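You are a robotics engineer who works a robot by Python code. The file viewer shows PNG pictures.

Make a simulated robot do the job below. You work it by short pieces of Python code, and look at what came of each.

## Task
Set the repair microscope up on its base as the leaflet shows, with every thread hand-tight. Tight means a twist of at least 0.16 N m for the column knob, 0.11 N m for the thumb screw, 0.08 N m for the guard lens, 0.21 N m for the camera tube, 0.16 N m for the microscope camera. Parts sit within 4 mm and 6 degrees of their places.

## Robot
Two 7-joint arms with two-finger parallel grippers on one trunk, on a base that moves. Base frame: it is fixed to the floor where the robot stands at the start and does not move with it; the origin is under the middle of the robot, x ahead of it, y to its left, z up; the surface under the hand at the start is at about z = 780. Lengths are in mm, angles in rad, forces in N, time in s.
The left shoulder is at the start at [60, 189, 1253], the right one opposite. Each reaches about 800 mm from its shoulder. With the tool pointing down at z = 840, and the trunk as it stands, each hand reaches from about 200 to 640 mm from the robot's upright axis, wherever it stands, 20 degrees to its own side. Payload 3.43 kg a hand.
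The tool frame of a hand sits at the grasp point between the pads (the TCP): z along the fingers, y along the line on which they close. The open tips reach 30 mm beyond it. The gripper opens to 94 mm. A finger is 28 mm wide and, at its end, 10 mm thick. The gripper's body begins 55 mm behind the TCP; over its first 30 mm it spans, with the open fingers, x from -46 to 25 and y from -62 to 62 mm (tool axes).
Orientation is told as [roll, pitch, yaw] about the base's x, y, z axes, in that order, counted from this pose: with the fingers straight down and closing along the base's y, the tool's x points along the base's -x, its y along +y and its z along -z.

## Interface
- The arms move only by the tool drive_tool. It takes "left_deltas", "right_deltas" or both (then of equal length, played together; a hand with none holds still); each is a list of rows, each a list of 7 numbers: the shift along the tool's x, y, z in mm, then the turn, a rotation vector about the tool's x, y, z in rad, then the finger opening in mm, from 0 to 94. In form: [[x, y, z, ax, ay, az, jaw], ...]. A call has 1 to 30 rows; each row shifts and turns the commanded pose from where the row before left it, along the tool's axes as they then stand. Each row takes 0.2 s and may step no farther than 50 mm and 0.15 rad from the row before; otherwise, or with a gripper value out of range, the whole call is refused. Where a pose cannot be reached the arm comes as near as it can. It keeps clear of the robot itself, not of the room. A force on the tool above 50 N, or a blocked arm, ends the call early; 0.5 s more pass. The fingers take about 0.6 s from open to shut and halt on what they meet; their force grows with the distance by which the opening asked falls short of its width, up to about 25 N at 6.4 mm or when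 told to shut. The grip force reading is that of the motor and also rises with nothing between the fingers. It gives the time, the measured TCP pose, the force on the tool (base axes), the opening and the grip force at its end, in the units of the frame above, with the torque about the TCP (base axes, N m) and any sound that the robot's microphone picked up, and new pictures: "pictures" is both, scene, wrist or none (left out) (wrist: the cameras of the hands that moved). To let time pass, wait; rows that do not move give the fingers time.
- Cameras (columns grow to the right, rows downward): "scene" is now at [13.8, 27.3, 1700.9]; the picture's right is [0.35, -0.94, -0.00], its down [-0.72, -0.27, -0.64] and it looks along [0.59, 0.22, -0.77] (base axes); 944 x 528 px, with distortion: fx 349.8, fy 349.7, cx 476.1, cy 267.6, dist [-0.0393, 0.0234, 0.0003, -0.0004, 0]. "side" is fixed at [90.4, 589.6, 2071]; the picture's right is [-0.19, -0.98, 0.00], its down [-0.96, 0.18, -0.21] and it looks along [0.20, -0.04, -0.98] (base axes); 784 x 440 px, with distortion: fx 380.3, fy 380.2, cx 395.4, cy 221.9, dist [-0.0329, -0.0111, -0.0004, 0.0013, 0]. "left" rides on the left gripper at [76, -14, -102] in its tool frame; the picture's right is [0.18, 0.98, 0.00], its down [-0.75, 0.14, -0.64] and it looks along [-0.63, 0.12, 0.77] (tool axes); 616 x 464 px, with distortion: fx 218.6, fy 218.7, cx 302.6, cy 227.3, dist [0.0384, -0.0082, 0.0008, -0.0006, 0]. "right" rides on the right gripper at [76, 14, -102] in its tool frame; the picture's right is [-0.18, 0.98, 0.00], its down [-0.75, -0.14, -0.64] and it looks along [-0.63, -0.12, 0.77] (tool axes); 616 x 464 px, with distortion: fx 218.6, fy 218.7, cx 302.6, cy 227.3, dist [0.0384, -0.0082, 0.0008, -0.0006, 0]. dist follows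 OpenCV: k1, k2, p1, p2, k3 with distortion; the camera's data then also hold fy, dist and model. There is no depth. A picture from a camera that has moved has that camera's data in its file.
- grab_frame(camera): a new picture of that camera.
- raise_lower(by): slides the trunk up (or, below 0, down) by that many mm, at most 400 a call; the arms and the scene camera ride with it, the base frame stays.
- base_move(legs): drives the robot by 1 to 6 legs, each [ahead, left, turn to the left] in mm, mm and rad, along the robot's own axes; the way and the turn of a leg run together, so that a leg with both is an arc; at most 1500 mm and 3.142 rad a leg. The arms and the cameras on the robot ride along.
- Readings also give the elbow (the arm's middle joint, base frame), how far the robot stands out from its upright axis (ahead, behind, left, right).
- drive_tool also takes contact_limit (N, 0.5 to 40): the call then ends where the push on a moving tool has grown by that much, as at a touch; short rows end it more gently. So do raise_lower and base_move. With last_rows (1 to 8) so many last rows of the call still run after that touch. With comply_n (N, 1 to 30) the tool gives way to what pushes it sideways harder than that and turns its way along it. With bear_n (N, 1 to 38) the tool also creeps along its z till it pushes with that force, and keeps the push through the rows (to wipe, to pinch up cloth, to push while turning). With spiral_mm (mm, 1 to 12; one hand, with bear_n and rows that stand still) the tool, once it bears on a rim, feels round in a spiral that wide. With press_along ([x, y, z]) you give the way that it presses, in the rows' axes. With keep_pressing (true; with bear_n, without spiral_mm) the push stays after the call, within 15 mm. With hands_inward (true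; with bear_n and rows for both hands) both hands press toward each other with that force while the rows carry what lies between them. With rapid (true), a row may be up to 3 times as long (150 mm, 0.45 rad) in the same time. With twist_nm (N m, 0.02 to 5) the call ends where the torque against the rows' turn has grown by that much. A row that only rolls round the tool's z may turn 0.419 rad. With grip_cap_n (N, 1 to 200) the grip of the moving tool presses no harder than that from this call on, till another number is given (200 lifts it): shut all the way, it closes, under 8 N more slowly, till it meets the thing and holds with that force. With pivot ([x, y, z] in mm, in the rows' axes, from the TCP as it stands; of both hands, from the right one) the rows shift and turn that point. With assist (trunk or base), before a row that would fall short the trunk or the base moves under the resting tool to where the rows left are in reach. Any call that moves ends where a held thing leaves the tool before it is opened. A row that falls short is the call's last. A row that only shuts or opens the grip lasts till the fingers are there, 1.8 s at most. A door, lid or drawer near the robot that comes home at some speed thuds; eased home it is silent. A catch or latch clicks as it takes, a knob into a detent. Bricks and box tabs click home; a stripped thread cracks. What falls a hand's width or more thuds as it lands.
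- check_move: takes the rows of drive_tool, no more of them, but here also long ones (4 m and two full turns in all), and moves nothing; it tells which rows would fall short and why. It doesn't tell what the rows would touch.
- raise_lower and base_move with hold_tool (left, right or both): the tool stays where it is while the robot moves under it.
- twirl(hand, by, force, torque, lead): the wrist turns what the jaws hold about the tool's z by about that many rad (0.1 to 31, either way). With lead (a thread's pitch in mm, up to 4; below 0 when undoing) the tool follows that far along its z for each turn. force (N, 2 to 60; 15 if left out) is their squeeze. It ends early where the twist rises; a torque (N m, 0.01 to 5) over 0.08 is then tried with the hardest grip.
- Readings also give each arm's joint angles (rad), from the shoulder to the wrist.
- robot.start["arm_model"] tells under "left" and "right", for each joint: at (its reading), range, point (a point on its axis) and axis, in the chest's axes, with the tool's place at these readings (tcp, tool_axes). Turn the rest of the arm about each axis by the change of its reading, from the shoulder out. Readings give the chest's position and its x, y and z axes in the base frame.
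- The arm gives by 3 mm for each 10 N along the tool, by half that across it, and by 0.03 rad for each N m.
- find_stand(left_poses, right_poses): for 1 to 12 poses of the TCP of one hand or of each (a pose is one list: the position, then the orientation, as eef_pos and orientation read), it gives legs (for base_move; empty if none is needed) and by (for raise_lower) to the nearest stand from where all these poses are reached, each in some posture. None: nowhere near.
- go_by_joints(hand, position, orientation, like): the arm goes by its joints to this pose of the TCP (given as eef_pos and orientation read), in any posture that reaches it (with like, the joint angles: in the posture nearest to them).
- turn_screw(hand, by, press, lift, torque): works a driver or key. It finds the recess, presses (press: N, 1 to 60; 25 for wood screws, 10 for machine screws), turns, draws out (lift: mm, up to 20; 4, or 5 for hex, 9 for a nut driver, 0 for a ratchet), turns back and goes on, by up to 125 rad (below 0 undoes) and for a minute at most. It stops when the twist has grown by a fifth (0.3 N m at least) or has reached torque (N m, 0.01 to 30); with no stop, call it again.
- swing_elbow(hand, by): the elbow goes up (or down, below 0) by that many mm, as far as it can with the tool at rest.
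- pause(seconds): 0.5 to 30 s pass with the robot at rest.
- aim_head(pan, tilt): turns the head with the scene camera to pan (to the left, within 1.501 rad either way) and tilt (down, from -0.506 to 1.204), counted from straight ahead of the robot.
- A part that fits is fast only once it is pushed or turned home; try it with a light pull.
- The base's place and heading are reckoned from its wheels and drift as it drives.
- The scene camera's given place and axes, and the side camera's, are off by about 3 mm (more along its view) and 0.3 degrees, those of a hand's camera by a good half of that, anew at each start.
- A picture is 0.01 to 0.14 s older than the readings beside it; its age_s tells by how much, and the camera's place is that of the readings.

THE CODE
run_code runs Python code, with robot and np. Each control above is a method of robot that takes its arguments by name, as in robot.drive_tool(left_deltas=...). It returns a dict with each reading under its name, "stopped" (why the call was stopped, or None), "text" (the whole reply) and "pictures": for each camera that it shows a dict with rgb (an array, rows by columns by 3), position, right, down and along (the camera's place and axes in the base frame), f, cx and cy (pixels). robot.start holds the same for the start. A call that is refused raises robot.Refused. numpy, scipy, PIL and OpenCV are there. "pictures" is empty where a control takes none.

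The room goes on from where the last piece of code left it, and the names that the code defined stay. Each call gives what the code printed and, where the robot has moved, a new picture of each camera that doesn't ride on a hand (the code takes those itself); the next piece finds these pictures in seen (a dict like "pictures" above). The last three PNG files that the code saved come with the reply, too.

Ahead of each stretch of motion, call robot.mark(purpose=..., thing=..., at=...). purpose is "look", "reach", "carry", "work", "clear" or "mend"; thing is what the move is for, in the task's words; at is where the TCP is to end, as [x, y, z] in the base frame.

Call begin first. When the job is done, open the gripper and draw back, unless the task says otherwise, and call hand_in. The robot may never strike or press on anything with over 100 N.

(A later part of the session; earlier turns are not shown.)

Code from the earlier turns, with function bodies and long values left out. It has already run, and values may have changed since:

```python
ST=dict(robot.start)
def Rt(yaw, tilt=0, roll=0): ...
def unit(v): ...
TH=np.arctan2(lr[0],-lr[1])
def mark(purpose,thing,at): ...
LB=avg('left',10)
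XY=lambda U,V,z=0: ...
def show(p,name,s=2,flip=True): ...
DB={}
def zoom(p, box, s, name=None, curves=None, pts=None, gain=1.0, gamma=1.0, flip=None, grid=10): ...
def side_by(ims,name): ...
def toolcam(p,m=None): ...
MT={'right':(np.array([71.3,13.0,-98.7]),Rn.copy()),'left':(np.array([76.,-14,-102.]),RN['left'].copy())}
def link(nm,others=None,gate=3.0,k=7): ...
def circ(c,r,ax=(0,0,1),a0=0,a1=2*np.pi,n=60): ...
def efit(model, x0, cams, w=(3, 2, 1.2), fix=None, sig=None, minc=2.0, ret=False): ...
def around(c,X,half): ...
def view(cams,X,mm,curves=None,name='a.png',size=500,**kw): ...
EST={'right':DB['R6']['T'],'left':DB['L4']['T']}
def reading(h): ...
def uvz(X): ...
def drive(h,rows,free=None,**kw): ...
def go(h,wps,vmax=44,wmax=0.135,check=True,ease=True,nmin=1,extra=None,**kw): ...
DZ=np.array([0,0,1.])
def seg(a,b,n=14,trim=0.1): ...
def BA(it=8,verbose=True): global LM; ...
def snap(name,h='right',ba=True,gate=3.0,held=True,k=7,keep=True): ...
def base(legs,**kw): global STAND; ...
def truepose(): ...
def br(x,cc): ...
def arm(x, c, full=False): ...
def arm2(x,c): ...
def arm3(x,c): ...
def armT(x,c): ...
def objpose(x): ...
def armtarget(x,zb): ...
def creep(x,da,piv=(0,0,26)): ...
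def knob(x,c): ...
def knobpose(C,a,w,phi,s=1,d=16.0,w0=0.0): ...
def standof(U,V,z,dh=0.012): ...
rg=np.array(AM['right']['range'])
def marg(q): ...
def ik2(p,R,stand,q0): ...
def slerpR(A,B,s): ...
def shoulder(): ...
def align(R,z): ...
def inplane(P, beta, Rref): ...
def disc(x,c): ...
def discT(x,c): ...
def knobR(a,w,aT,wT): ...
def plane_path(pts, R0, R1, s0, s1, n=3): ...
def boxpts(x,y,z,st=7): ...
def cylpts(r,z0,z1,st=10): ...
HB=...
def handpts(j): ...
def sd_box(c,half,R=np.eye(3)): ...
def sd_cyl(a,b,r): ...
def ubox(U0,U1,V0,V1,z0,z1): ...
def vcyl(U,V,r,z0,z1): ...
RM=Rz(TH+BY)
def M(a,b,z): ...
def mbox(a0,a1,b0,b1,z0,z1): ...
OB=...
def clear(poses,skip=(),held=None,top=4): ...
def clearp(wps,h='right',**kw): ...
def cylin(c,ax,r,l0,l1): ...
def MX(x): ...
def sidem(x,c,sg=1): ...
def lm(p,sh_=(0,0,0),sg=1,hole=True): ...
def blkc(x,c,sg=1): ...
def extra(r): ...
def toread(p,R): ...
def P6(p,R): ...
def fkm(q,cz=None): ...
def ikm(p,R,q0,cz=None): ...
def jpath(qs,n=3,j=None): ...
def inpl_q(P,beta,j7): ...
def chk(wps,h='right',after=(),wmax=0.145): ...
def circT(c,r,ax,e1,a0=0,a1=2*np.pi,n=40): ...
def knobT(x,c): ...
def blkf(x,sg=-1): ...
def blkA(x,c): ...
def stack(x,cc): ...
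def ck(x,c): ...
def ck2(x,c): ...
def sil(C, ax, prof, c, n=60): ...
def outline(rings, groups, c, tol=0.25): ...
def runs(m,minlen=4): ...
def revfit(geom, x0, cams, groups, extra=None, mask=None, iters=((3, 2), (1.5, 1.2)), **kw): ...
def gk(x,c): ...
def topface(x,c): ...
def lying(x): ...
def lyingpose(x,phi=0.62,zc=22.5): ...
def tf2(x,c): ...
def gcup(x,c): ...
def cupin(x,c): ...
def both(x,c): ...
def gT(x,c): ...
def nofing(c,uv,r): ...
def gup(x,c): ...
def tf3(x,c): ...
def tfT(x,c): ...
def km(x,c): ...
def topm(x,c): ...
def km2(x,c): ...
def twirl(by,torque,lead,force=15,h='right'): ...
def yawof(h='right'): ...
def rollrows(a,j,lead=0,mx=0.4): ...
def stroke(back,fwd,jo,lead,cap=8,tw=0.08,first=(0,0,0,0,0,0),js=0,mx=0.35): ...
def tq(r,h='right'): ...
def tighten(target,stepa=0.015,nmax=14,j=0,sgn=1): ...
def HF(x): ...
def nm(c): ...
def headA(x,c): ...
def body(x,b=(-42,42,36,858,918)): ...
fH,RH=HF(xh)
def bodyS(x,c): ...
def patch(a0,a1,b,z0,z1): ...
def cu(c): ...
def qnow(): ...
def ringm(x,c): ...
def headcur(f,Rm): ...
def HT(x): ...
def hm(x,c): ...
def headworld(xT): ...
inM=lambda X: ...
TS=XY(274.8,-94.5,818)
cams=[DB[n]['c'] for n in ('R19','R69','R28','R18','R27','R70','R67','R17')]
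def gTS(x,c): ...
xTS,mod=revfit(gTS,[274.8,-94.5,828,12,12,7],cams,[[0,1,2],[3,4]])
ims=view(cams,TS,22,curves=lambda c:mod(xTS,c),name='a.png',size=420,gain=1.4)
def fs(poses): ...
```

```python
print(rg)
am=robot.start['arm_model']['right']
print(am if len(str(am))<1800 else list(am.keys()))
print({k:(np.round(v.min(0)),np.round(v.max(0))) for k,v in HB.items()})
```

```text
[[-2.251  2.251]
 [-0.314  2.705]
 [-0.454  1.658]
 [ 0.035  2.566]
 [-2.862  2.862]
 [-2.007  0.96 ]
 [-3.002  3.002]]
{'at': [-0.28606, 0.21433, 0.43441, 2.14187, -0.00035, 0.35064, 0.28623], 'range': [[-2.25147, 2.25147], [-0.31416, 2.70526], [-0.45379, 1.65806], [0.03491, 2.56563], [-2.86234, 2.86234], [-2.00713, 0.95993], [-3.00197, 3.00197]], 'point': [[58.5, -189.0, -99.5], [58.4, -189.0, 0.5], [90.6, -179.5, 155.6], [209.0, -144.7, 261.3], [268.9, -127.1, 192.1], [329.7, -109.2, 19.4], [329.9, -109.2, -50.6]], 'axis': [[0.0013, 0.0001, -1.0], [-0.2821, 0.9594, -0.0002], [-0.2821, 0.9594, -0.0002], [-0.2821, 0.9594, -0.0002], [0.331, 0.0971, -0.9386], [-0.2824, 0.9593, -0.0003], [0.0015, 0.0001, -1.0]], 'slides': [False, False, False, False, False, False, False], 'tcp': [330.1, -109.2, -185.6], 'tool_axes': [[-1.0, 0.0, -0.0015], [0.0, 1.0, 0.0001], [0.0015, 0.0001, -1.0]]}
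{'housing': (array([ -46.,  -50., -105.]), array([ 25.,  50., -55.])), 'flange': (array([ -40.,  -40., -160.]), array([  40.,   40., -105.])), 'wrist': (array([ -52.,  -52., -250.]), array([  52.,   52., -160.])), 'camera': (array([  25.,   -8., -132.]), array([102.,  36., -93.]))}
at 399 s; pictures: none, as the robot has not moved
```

```python
print('left',uvz(reading('left')[0]),ST['left_joint angles'])
p0,R0=EST['right']
for dU in (40,55,70,85):
  for yw in (0,0.5):
    Rg=Rt(TH+yw)
    wps=[(p0+[0,0,70],R0,94),(XY(420+dU,-250,1050),slerpR(R0,Rg,.5),60),(XY(274.5+dU,-94,930),Rg,45),(XY(274.5+dU,-94,848),Rg,45)]
    print(dU,yw,end=' '); chk(wps)
    q,e=ikm(wps[-1][0],Rg,[0.2,1.0,1.2,1.5,0,-.4,0]); print('     ',np.round(q,2),round(e,1))
```

```text
left [ 505.276  324.871 1310.6  ] [0.272, -0.326, 0.616, 1.881, 0.037, 0.876, -0.295]
40 0   rows 14 k 1 right hand would fall short: row 10, 11, 12, 13, 14 (row 10: the arm would meet the robot's body; short by 15.0 mm and 0.0 rad; another posture of the arm reaches the last pose; with assist the robot looks for a place from which t
      [-0.35  1.26  0.97  1.7  -0.   -0.78  0.37] 0.0
40 0.5   rows 14 k 1 right hand would fall short: row 10, 11, 12, 13, 14 (row 10: the arm would meet the robot's body; short by 15.0 mm and 0.017 rad; another posture of the arm reaches the last pose; with assist the robot looks for a place from which
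      [-0.35  1.26  0.96  1.7  -0.   -0.78 -0.13] 0.0
55 0   rows 14 k 1 right hand would fall short: row 11, 12 (row 11: the arm would meet the robot's body; short by 34.0 mm and 0.0 rad; another posture of the arm reaches the last pose; with assist the robot looks for a place from which the rows are 
      [-0.3   1.21  0.98  1.67 -0.   -0.72  0.32] 0.0
55 0.5   rows 14 k 1 right hand would fall short: row 11, 12 (row 11: the arm would meet the robot's body; short by 34.0 mm and 0.035 rad; another posture of the arm reaches the last pose; with assist the robot looks for a place from which the rows ar
      [-0.3   1.22  0.98  1.67 -0.   -0.72 -0.18] 0.0
70 0   rows 14 k 1 right hand would fall short: row 11, 12 (row 11: the arm would meet the robot's body; short by 8.0 mm and 0.0 rad; another posture of the arm reaches the last pose; with assist the robot looks for a place from which the rows are i
      [-0.26  1.2   0.96  1.66 -0.   -0.67  0.28] 0.0
70 0.5   rows 14 k 1 right hand would fall short: row 11, 12 (row 11: the arm would meet the robot's body; short by 8.0 mm and 0.0 rad; another posture of the arm reaches the last pose; with assist the robot looks for a place from which the rows are i
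      [-0.26  1.19  0.97  1.65 -0.   -0.67 -0.22] 0.0
85 0   rows 14 k 1 every row is in reach
      [-0.23  1.18  0.94  1.64 -0.   -0.62  0.25] 0.0
85 0.5   rows 14 k 1 every row is in reach
      [-0.23  1.18  0.95  1.64 -0.   -0.62 -0.25] 0.0
at 399 s; pictures: scene, side
```

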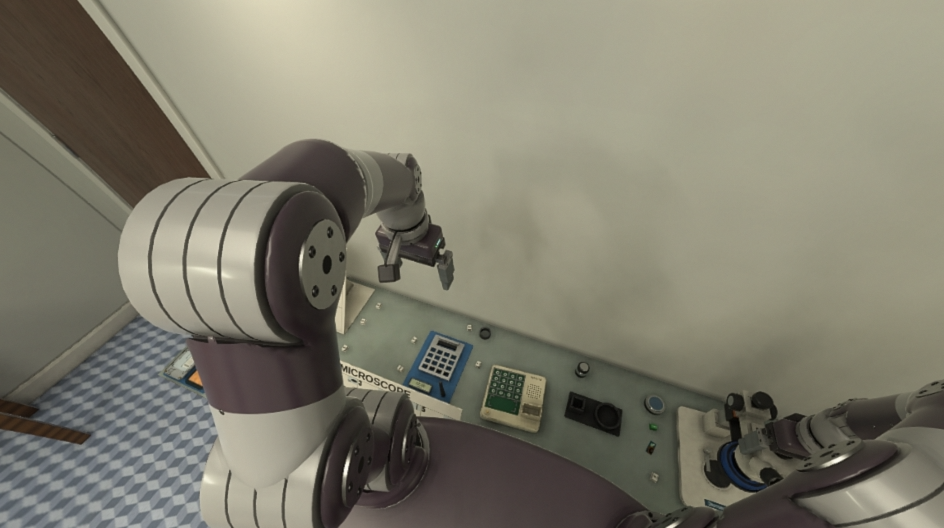

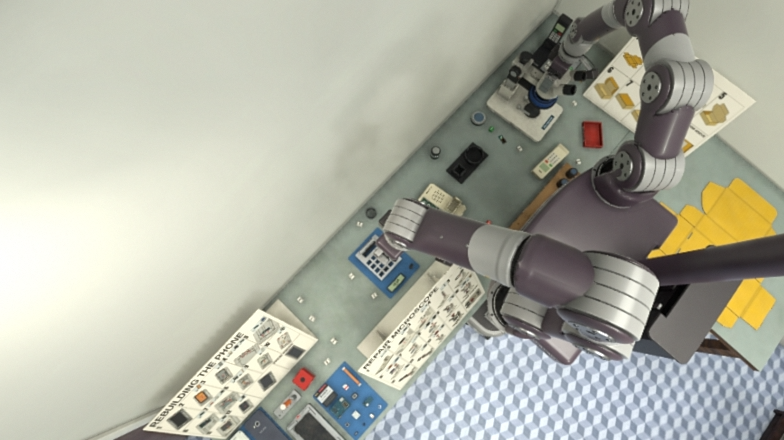

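```python
dzH=972.1-858
def mH(a,b,z): return M(a-115,b,z+dzH)
OB['head']=mbox(-155,-81,-38,38,972,1032); OB['port']=sd_cyl(M(-107,0,1030),M(-107,0,1047.5),17.5); OB['objective']=sd_cyl(M(-115,0,896),M(-115,0,972),27.5)
axM=RM@np.array([-np.cos(.765),0,np.sin(.765)])
for s,k in((1,'tubeL'),(-1,'tubeR')): OB[k]=sd_cyl(mH(-65.1,s*31,937.4),mH(-65.1,s*31,937.4)-58*axM,17)
OB['tab']=mbox(-81,-44,-9,9,972,977)
W2=XY(592,-318,1092)
mark('clear','microscope head',W2)
r=drive('right',[[0,0,0,0,0,0,94]])
if not r['stopped']:
    p0,R0=EST['right']
    wps=[(p0+[0,0,78],R0,94),(W2,Rt(TH+0.07),60)]
    wps=[(p0+[0,0,80],R0,94),(XY(560,-365,1102),Rt(TH+0.07),80),(W2,Rt(TH+0.07),60)]
    clearp(wps); r=go('right',wps)
    c=snap('R116',k=10); show(DB['R116'],'a.png',2.5)
```

```text
right t 401.0 uvz [ 532.  -414.3 1022.7] ori [-0.001 -0.01   0.068] F [-0.8 -0.   0. ] T [-0.01  0.05  0.02] w 93.9 g 0.1 q [ 0.78  0.75  0.6   1.37  0.02  0.41 -0.85] chest 1343.5 
   >> stops so far: 3, the hardest at 74 N
   read-pred [-0.7 -0.1  1.6] [ 0.  3. -4.]
   clear: [(('fingers', 'head'), 5.5, 0), (('fingers', 'tubeR'), 6.4, 0), (('fingers', 'tubeL'), 7.5, 0), (('fingers', 'port'), 19.9, 3)]
right t 402.8 uvz [ 594.1 -317.3 1087.7] ori [-0.003  0.005  0.07 ] F [-0.1  0.4  0.3] T [-0.02 -0.01  0.04] w 59.9 g 0.0 q [ 0.49  0.57  0.57  1.48 -0.01  0.52 -0.54] chest 1343.4 
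   >> stops so far: 3, the hardest at 74 N
   read-pred [ 2.1  0.7 -4.3] [-3.  5. -0.]
R116 {'R107': 119, 'R48': 110, 'R39': 93, 'R100': 53, 'R63': 82, 'R45': 59, 'R35': 77, 'R112': 26, 'R113': 34, 'R114': 32}
BA 49 pics 3314 pts med px 0.17 mount [ 71.835  12.919 -98.811] [-0.022 -2.3   -2.638] drift {5: array([6.674, 2.346, 9.013])}
   R116 inl 127 true-read [-0.1  0.2  0.4  1.1  0.3 -0.5]
   est [ 594.08 -316.9  1088.51] [-0.003  0.004  0.069]
at 403 s; pictures: scene, side, a.png
```

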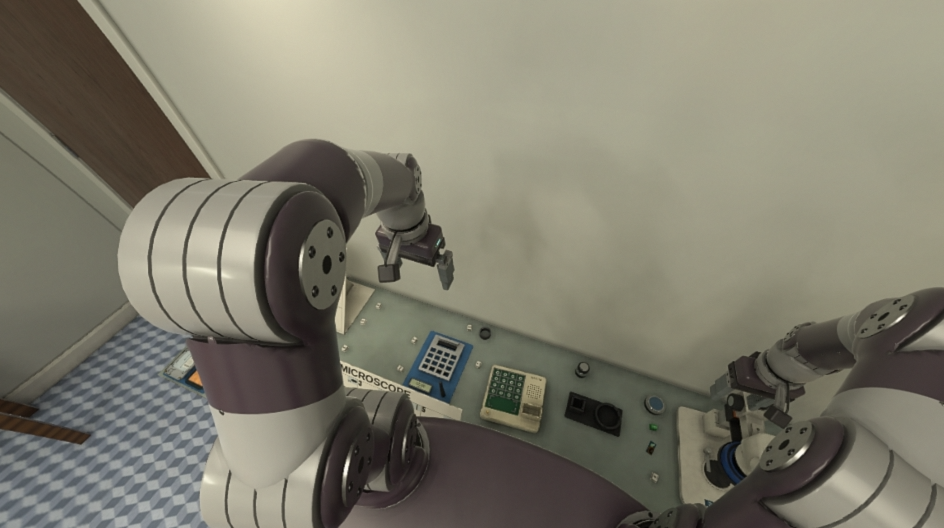

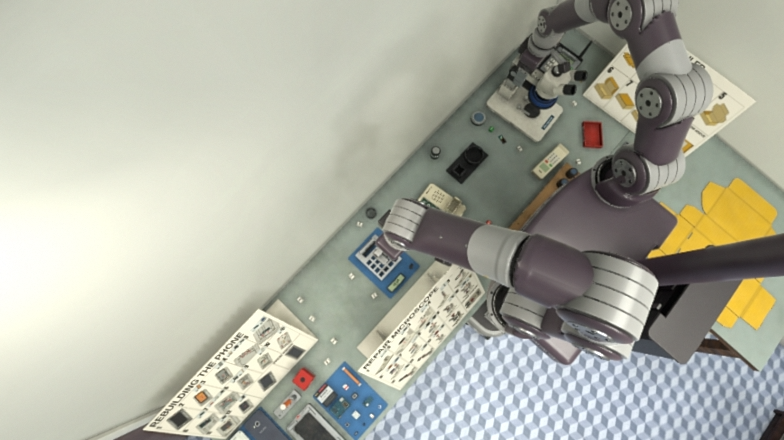

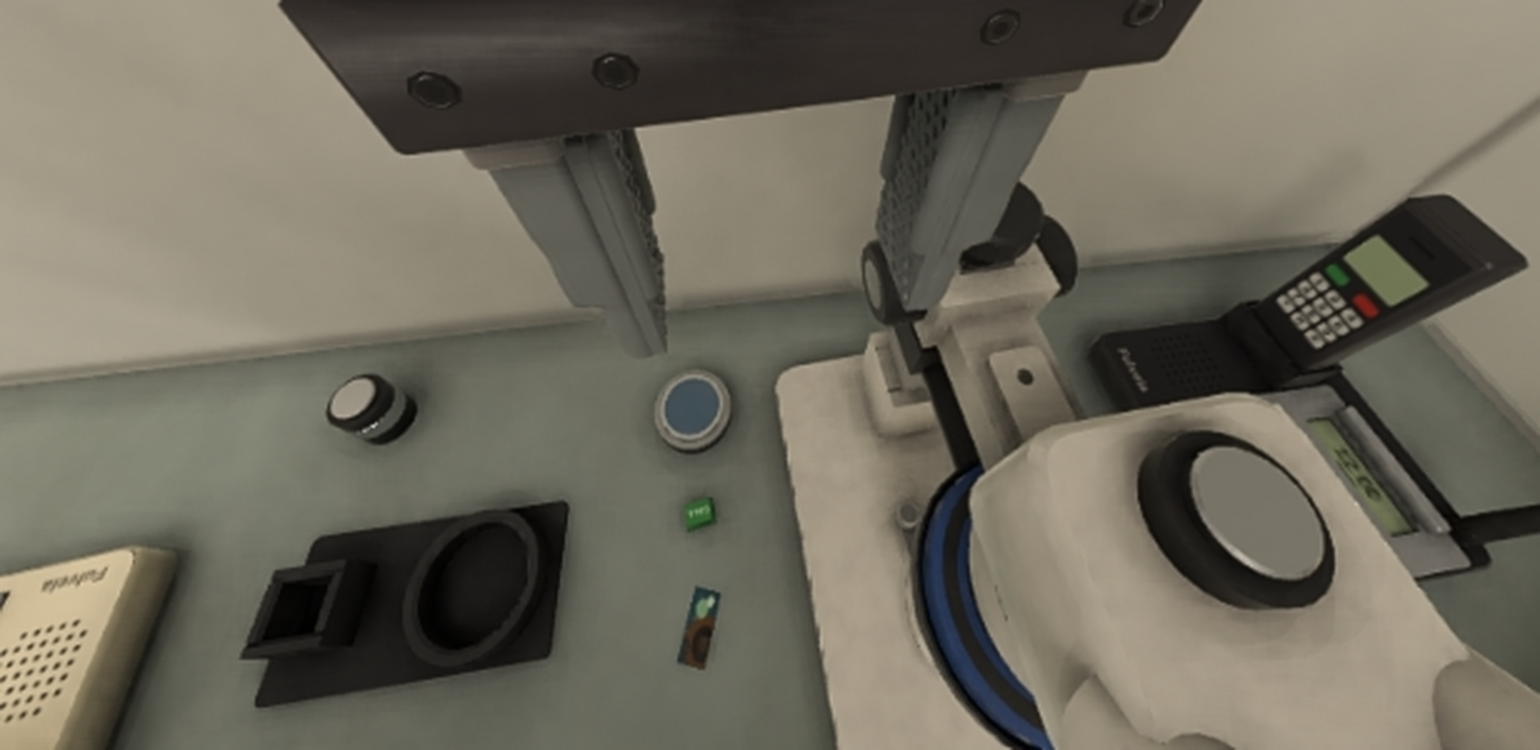

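```python
c=DB['R116']['c']
xx=efit(lambda x,c:[circ(M(x[0],x[1],976.6),x[2],n=24)],[-54,0.9,2.6],[c],w=(2,1.2)); tabh=xx
xx=efit(lambda x,c:[circ(M(x[0],x[1],x[2]),12.4,n=50)],[-108,0.9,1047.5],[c],w=(3,2,1.2))
a=zoom(c,around(c,M(-56,0,977),25),14,gain=1.3,curves=[circ(M(tabh[0],tabh[1],976.6),tabh[2]),circ(M(-53,0,972),2.5),seg(M(-30,18,972.4),M(-75,18,971.6),10,0),seg(M(-30,-18,972.4),M(-75,-18,971.6),10,0)]); b=zoom(c,around(c,M(-56,0,977),25),14,gain=1.3); side_by([a,b],'a.png')
```

```text
fit [-53.059   0.019   2.91 ] n 24 med 0.05
   fit [-108.139    0.911 1047.867] n 50 med 0.07
at 403 s; pictures: a.png
```

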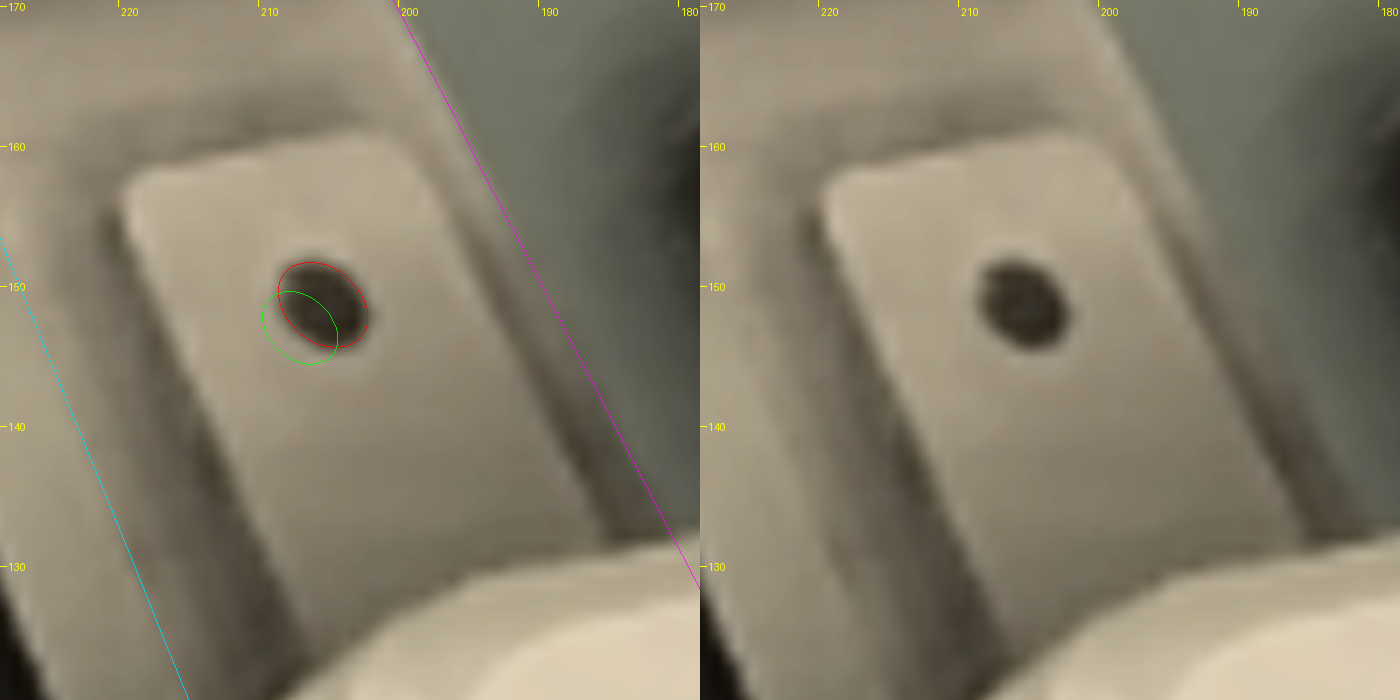

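```python
mark('reach','thumb screw',XY(274.5,-94,848))
r=base([[-65,0,0]])
c=snap('R117',gate=9,k=9); link('R117',gate=3,k=9); BA(); EST['right']=DB['R117']['T']
print(uvz(EST['right'][0]), uvz(np.r_[truepose()[:2],0]), truepose()[2]-TH)
```

```text
[39.8, 113.5, 0.646] None
right t 404.4 uvz [ 523.6 -318.5 1089.2] ori [0.    0.004 0.069] F [1.  0.  0.6] T [-0.04 -0.03  0.  ] w 59.9 g 0.1 q [ 0.5   0.57  0.57  1.48 -0.    0.52 -0.55] chest 1344.3 
   >> stops so far: 3, the hardest at 74 N
R117 {'R116': 71, 'R107': 48, 'R48': 38, 'R112': 48, 'R113': 66, 'R114': 54, 'R39': 25, 'R63': 11, 'R100': 19}
BA 50 pics 3345 pts med px 0.17 mount [ 71.853  12.929 -98.805] [ 0.048 -2.418 -2.636] drift {6: array([ 7.117,  3.181, 10.08 ])}
   R117 inl 105 true-read [ 0.   0.   0.6 -0.2 -1.4 -0. ]
   est [ 525.17 -318.26 1090.05] [0.001 0.001 0.069]
R117 {'R116': 73, 'R107': 54, 'R48': 48, 'R112': 46, 'R113': 69, 'R114': 60, 'R39': 39, 'R63': 25, 'R100': 25}
BA 50 pics 3342 pts med px 0.17 mount [ 71.849  12.93  -98.804] [ 0.056 -2.388 -2.63 ] drift {6: array([ 7.092,  3.175, 10.177])}
   R114 inl 155 true-read [-0.4  0.4 -0.3 -0.9  1.1  0.3]
   R116 inl 144 true-read [-0.1  0.1  0.4  1.   0.4 -0.6]
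   R117 inl 105 true-read [ 0.   0.   0.6 -0.2 -1.5 -0. ]
[ 525.145 -318.256 1090.036] [103.462  61.16    0.   ] 0.01787617190604196
at 404 s; pictures: scene, side
```

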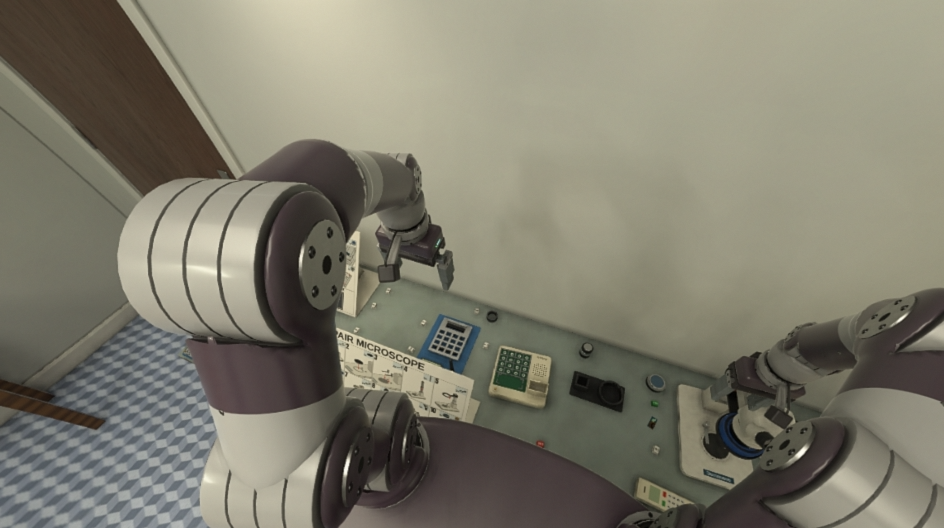

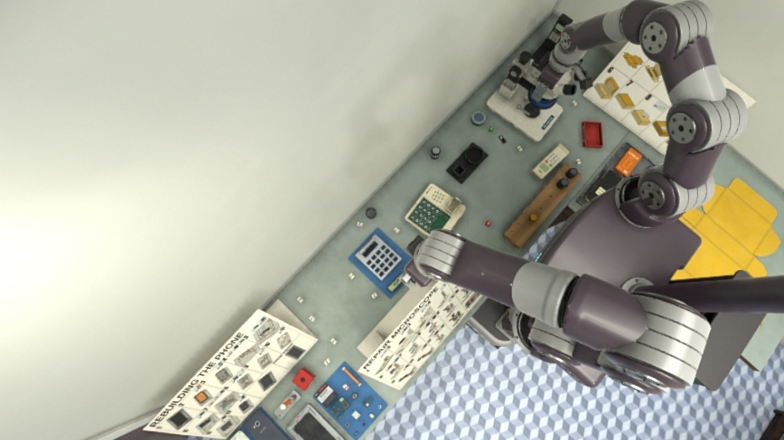

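```python
Rg=Rt(TH+0.07)
wps=[(XY(490,-235,1050),Rg,50),(XY(395,-125,915),Rg,42),(XY(310,-98,880),Rg,40),(XY(275,-94,874),Rg,40)]
clearp(wps)
if chk(wps,after=[(XY(274.5,-94,848),Rg)]):
    r=go('right',wps)
    c=snap('R118',gate=4,k=9); show(DB['R118'],'a.png',2.5)
```

```text
clear: [(('fingers', 'thumb'), 14.6, 10), (('fingers', 'rack'), 35.5, 10), (('fingers', 'tubeL'), 39.0, 0), (('fingers', 'head'), 42.1, 0)]
  rows 11 k 1 every row is in reach
right t 407.5 uvz [275.  -94.2 873.6] ori [-0.001 -0.001  0.076] F [-0.3  0.1  0.5] T [-0.01 -0.    0.  ] w 40.3 g 0.0 q [-0.3   0.95  1.19  1.62  0.   -0.62  0.23] chest 1343.5 
   >> stops so far: 3, the hardest at 74 N
   read-pred [ 0.  -0.2 -0.4] [-1. -1.  6.]
R118 {'R18': 34, 'R20': 9, 'R19': 4, 'R17': 46, 'R27': 16, 'R55': 1, 'R99': 3, 'R0': 25, 'R4': 28}
BA 51 pics 3357 pts med px 0.17 mount [ 71.844  12.925 -98.801] [ 0.04  -2.371 -2.679] drift {6: array([7.448, 3.38 , 9.77 ])}
   R118 inl 56 true-read [ 0.2 -0.   0.  -0.6  0.7 -0.3]
   est [276.48 -94.2  873.87] [-0.001 -0.     0.074]
at 408 s; pictures: scene, side, a.png
```

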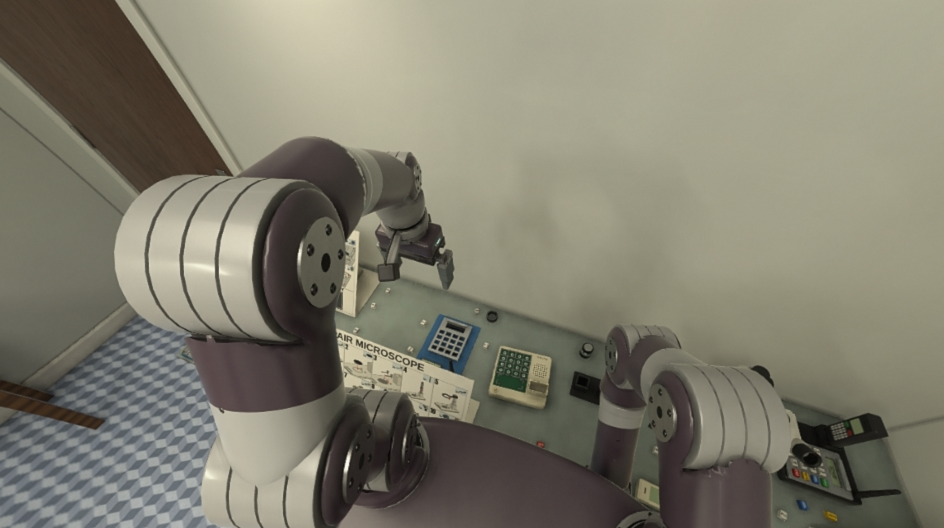

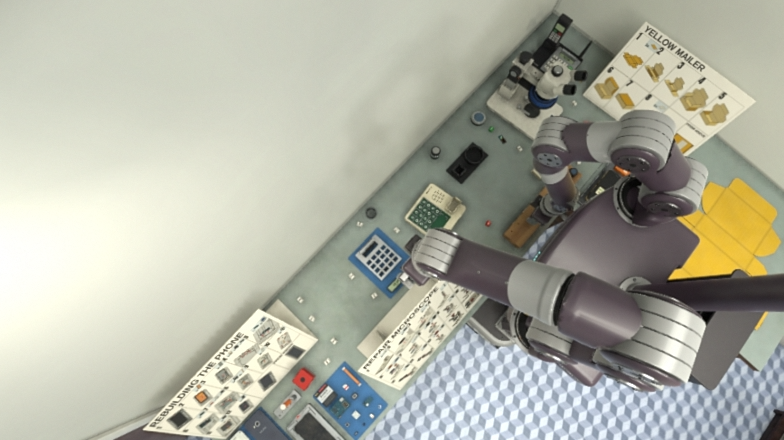

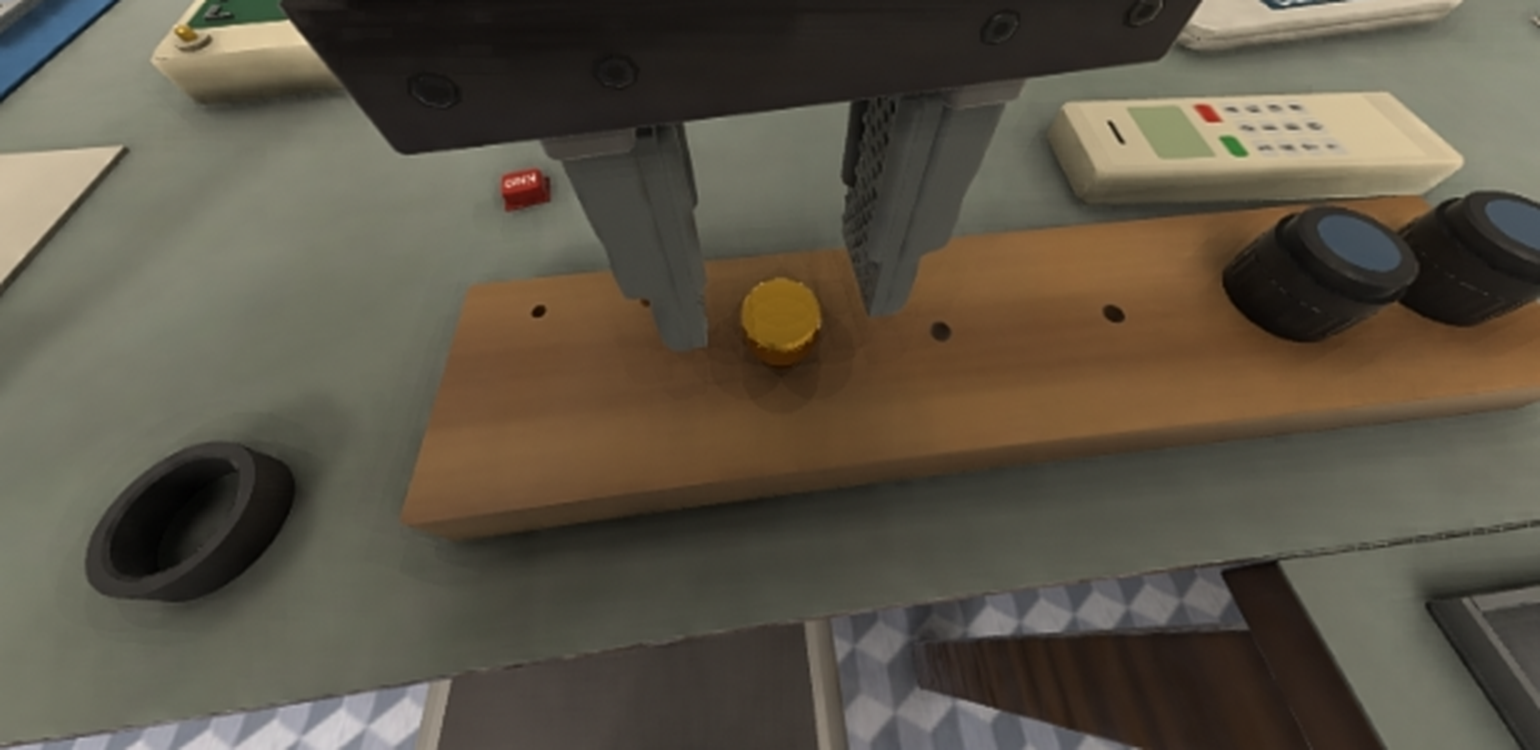

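```python
c=DB['R118']['c']
xT2,mod=revfit(gTS,xTS,[c],[[0,1,2],[3,4]],fix=[2,3,4,5],iters=((4,3),(2,1.2)))
xT3,mod3=revfit(gTS,xT2,[c,DB['R19']['c'],DB['R28']['c'],DB['R27']['c'],DB['R18']['c']],[[0,1,2],[3,4]])
view([c],XY(xT2[0],xT2[1],820),22,curves=mod(xT2,c),name='a.png',size=700,gain=1.4);
```

```text
fit [274.728 -94.108 831.131  10.991  11.593   6.136] n 66 med 0.39
   fit [274.702 -94.12  831.131  10.991  11.593   6.136] n 67 med 0.20
   fit [274.505 -93.87  830.891  10.998  11.672   6.238] n 413 med 0.24
   fit [274.488 -93.87  830.904  11.005  11.646   6.271] n 394 med 0.20
at 408 s; pictures: a.png
```

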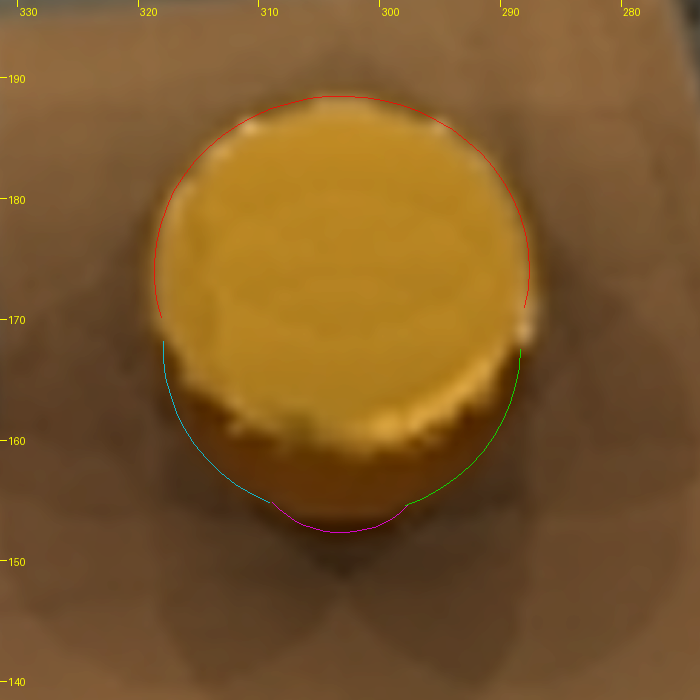

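```python
Gt=XY(274.8,-94.1,848)
r=go('right',[(Gt,Rg,32)],vmax=14,nmin=3)
if not r['stopped']:
    c=snap('R119',ba=False); ct=toolcam(DB['R119'],MT['right'])
    def gT(x,c): return np.array(x[:3]),unit([x[3],x[4],1]),[(0,10),(1,11),(11.65,11),(11.65,6.25),(26.3,6.25)]
    xs,mod=revfit(gT,[0,0,17,0,0],[ct],[[0,1,2],[3,4]],fix=[2,3,4],iters=((4,3),(2,1.2)))
    view([ct],np.array([0,0,25.]),25,curves=mod(xs,ct),name='a.png',size=700,gain=1.4)
```

```text
right t 408.8 uvz [275.6 -92.3 847.3] ori [-0.004  0.003  0.062] F [ 0.4 -0.1  0.7] T [-0.02 -0.02  0.  ] w 31.9 g 0.0 q [-0.3   1.06  1.18  1.51  0.   -0.61  0.25] chest 1343.5 
   >> stops so far: 3, the hardest at 74 N
   read-pred [ 0.8  1.8 -0.7] [-4.  3. -8.]
   est [274.99 -93.66 847.82] [-0.001  0.001  0.068]
   fit [-0.158 -0.083 17.     0.     0.   ] n 79 med 0.47
   fit [ 0.177 -0.025 17.     0.     0.   ] n 73 med 0.29
at 409 s; pictures: scene, side, a.png
```

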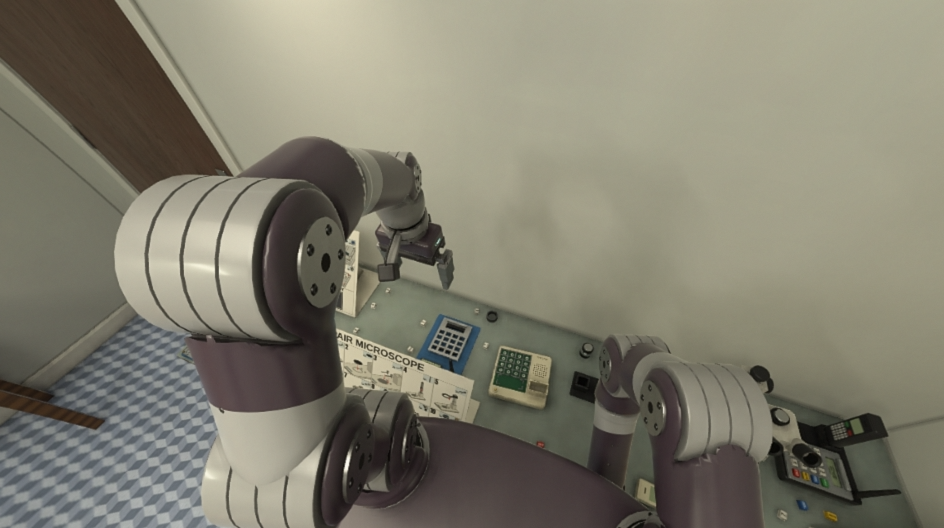

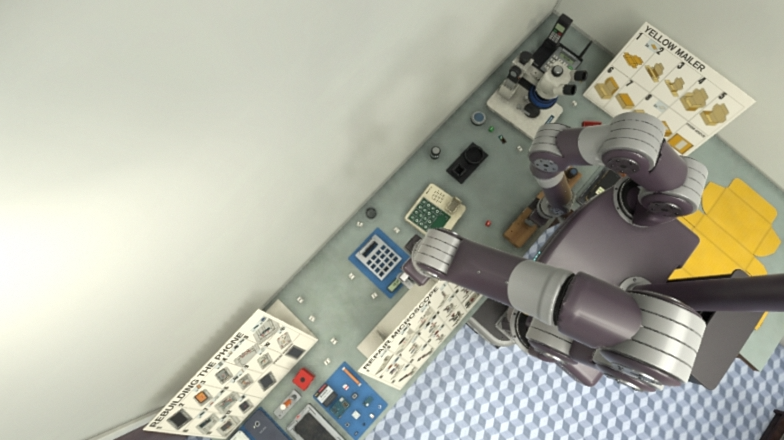

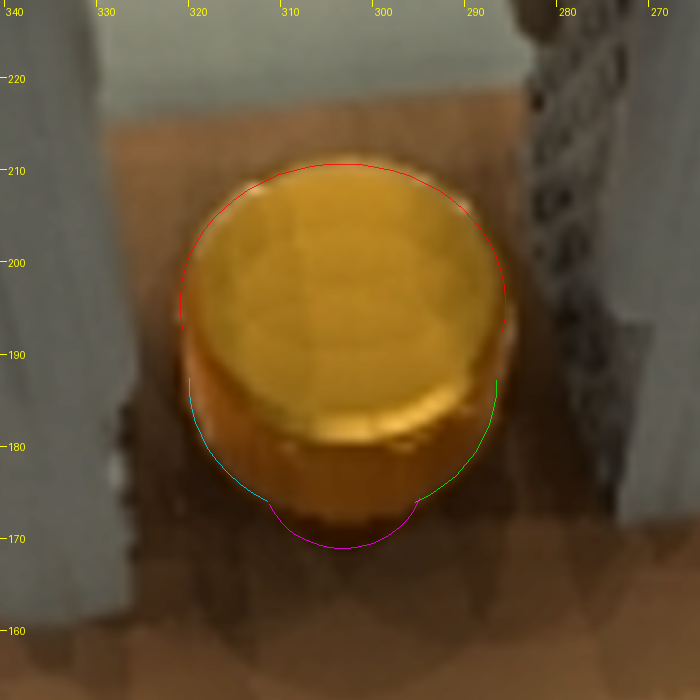

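```python
r=drive('right',[[0,0,0,0,0,0,0]],grip_cap_n=200)
if not r['stopped'] and 18<ST['right_width']<24:
    mark('carry','thumb screw',M(-53,0,1024))
    p0,R0=EST['right']
    r=go('right',[(p0+[0,0,30],R0,0)],vmax=12)
    c=snap('R120',ba=False); ct=toolcam(DB['R120'],MT['right'])
    view([ct],np.array([0,0,32.]),30,curves=mod(xs,ct),name='a.png',size=800,gain=1.6)
```

```text
right t 409.3 uvz [275.3 -92.4 847.2] ori [-0.004  0.004  0.062] F [-1.  -0.3  1. ] T [0.03 0.01 0.01] w 20.7 g 25.2 q [-0.3   1.06  1.18  1.51  0.   -0.61  0.25] chest 1343.5 
   >> stops so far: 3, the hardest at 74 N
   read-pred [ 0.3  1.3 -0.6] [-3.  3. -6.]
right t 410.6 uvz [276.7 -92.7 877.6] ori [-0.004  0.004  0.062] F [ 0.  -1.3 -1.2] T [0.03 0.04 0.  ] w 20.7 g 24.6 q [-0.3   0.93  1.19  1.63  0.   -0.61  0.25] chest 1343.5 
   >> stops so far: 3, the hardest at 74 N
   read-pred [ 1.6  0.7 -0.1] [-2.  2. -4.]
   est [275.48 -93.17 877.65] [-0.002  0.002  0.066]
Traceback (most recent call last):
  File "code232", line 7, in <module>
    view([ct],np.array([0,0,32.]),30,curves=mod(xs,ct),name='a.png',size=800,gain=1.6)
                                            ~~~^^^^^^^
  File "code167", line 29, in model
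    rg_=sil(*geom(z,c),c); return [rg_[i][k] for i,k in sel[id(c)]]+(extra(z,c) if extra else [])
                                                        ~~~^^^^^^^
KeyError: 139949262191360
at 411 s; pictures: scene, side
```

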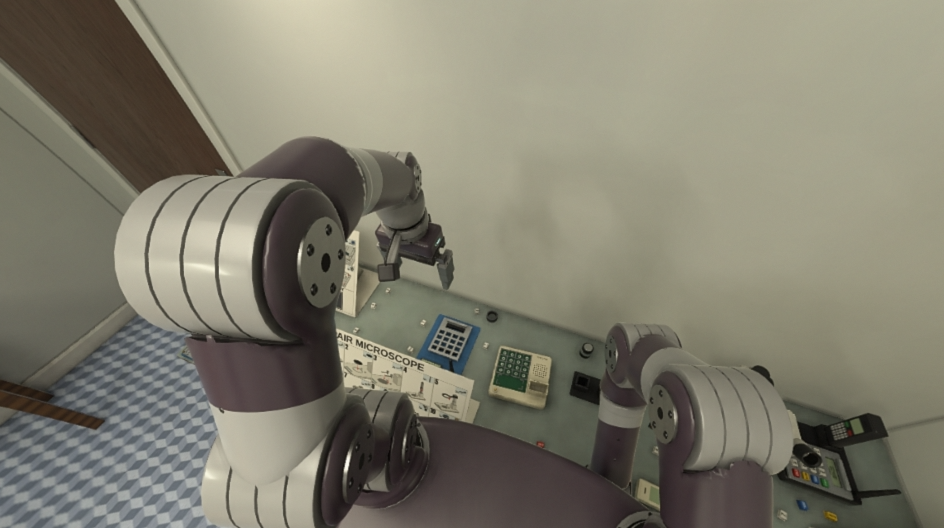

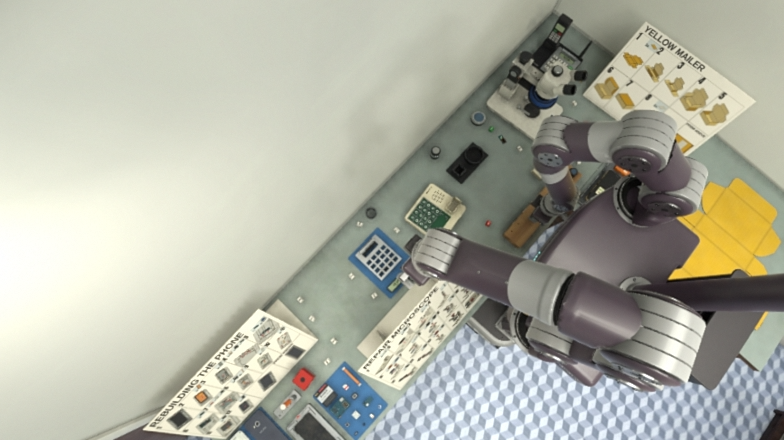

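```python
rings=sil(*gT([0.15,0,16.8,0,0],ct),ct)+[circ(np.array([0,0,52.]),2.5)]
a=view([ct],np.array([0,0,32.]),30,curves=rings,name='a.png',size=700,gain=1.8); b=view([ct],np.array([0,0,32.]),30,name='a.png',size=700,gain=1.8); side_by(a+b,'a.png')
d=seen['side']; zoom(d,around(d,EST['right'][0],25),16,'b.png',gain=1.3)
```

```text
at 411 s; pictures: a.png, b.png
```

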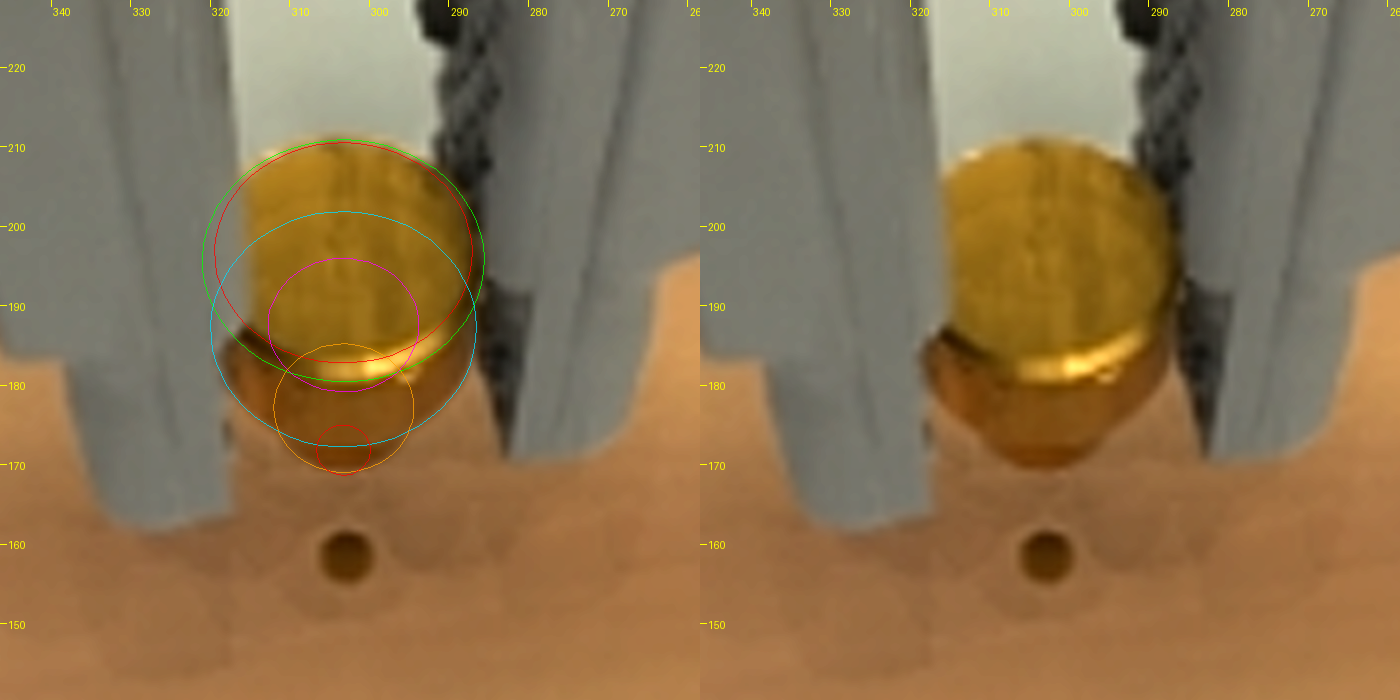

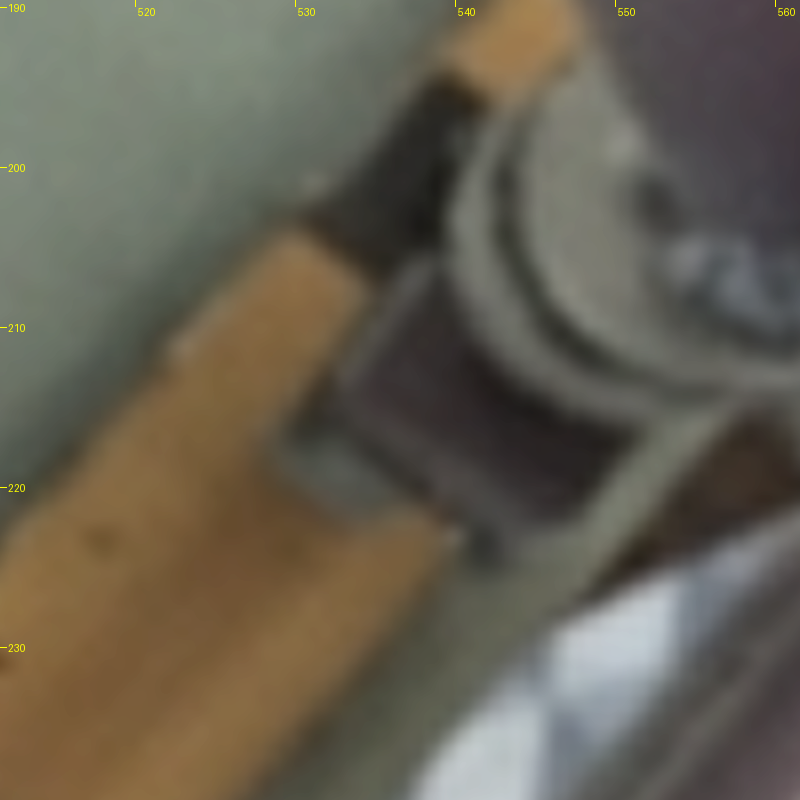

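```python
j=ST['right_width']/2
def fl(s,x): return np.array([[x,s*j,33.5],[x,s*(j+10),33.5],[x,s*(j+10),17.5],[x,s*(j+18),17.5],[x,s*(j+18),-55],[x,s*j,-55],[x,s*j,33.5]])
def dense(P,n=8): return np.concatenate([np.linspace(a,b,n) for a,b in zip(P[:-1],P[1:])])
zoom(ct,(200,150,410,275),7,'a.png',curves=[dense(fl(1,14)),dense(fl(-1,14)),dense(fl(1,-14)),dense(fl(-1,-14))],gain=1.3)
c=DB['R116']['c']; c7=DB['R117']['c']
cv=[seg(M(-81,-30,1032),M(-81,30,1032),10,0),seg(M(-81,-30,977),M(-81,30,977),10,0),seg(M(-78,-30,1032),M(-78,30,1032),10,0)]
view([c],M(-90,0,1020),60,curves=cv,name='b.png',size=800,gain=1.2)
cv=[seg(fH(34,-30,918),fH(34,30,918),10,0),seg(fH(34,-30,862),fH(34,30,862),10,0),seg(fH(37,-30,918),fH(37,30,918),10,0)]
view([DB[n]['c'] for n in('R100','R107','R101')],fH(30,0,895),50,curves=cv,name='c.png',size=600,gain=1.2);
```

```text
at 411 s; pictures: a.png, b.png, c.png
```

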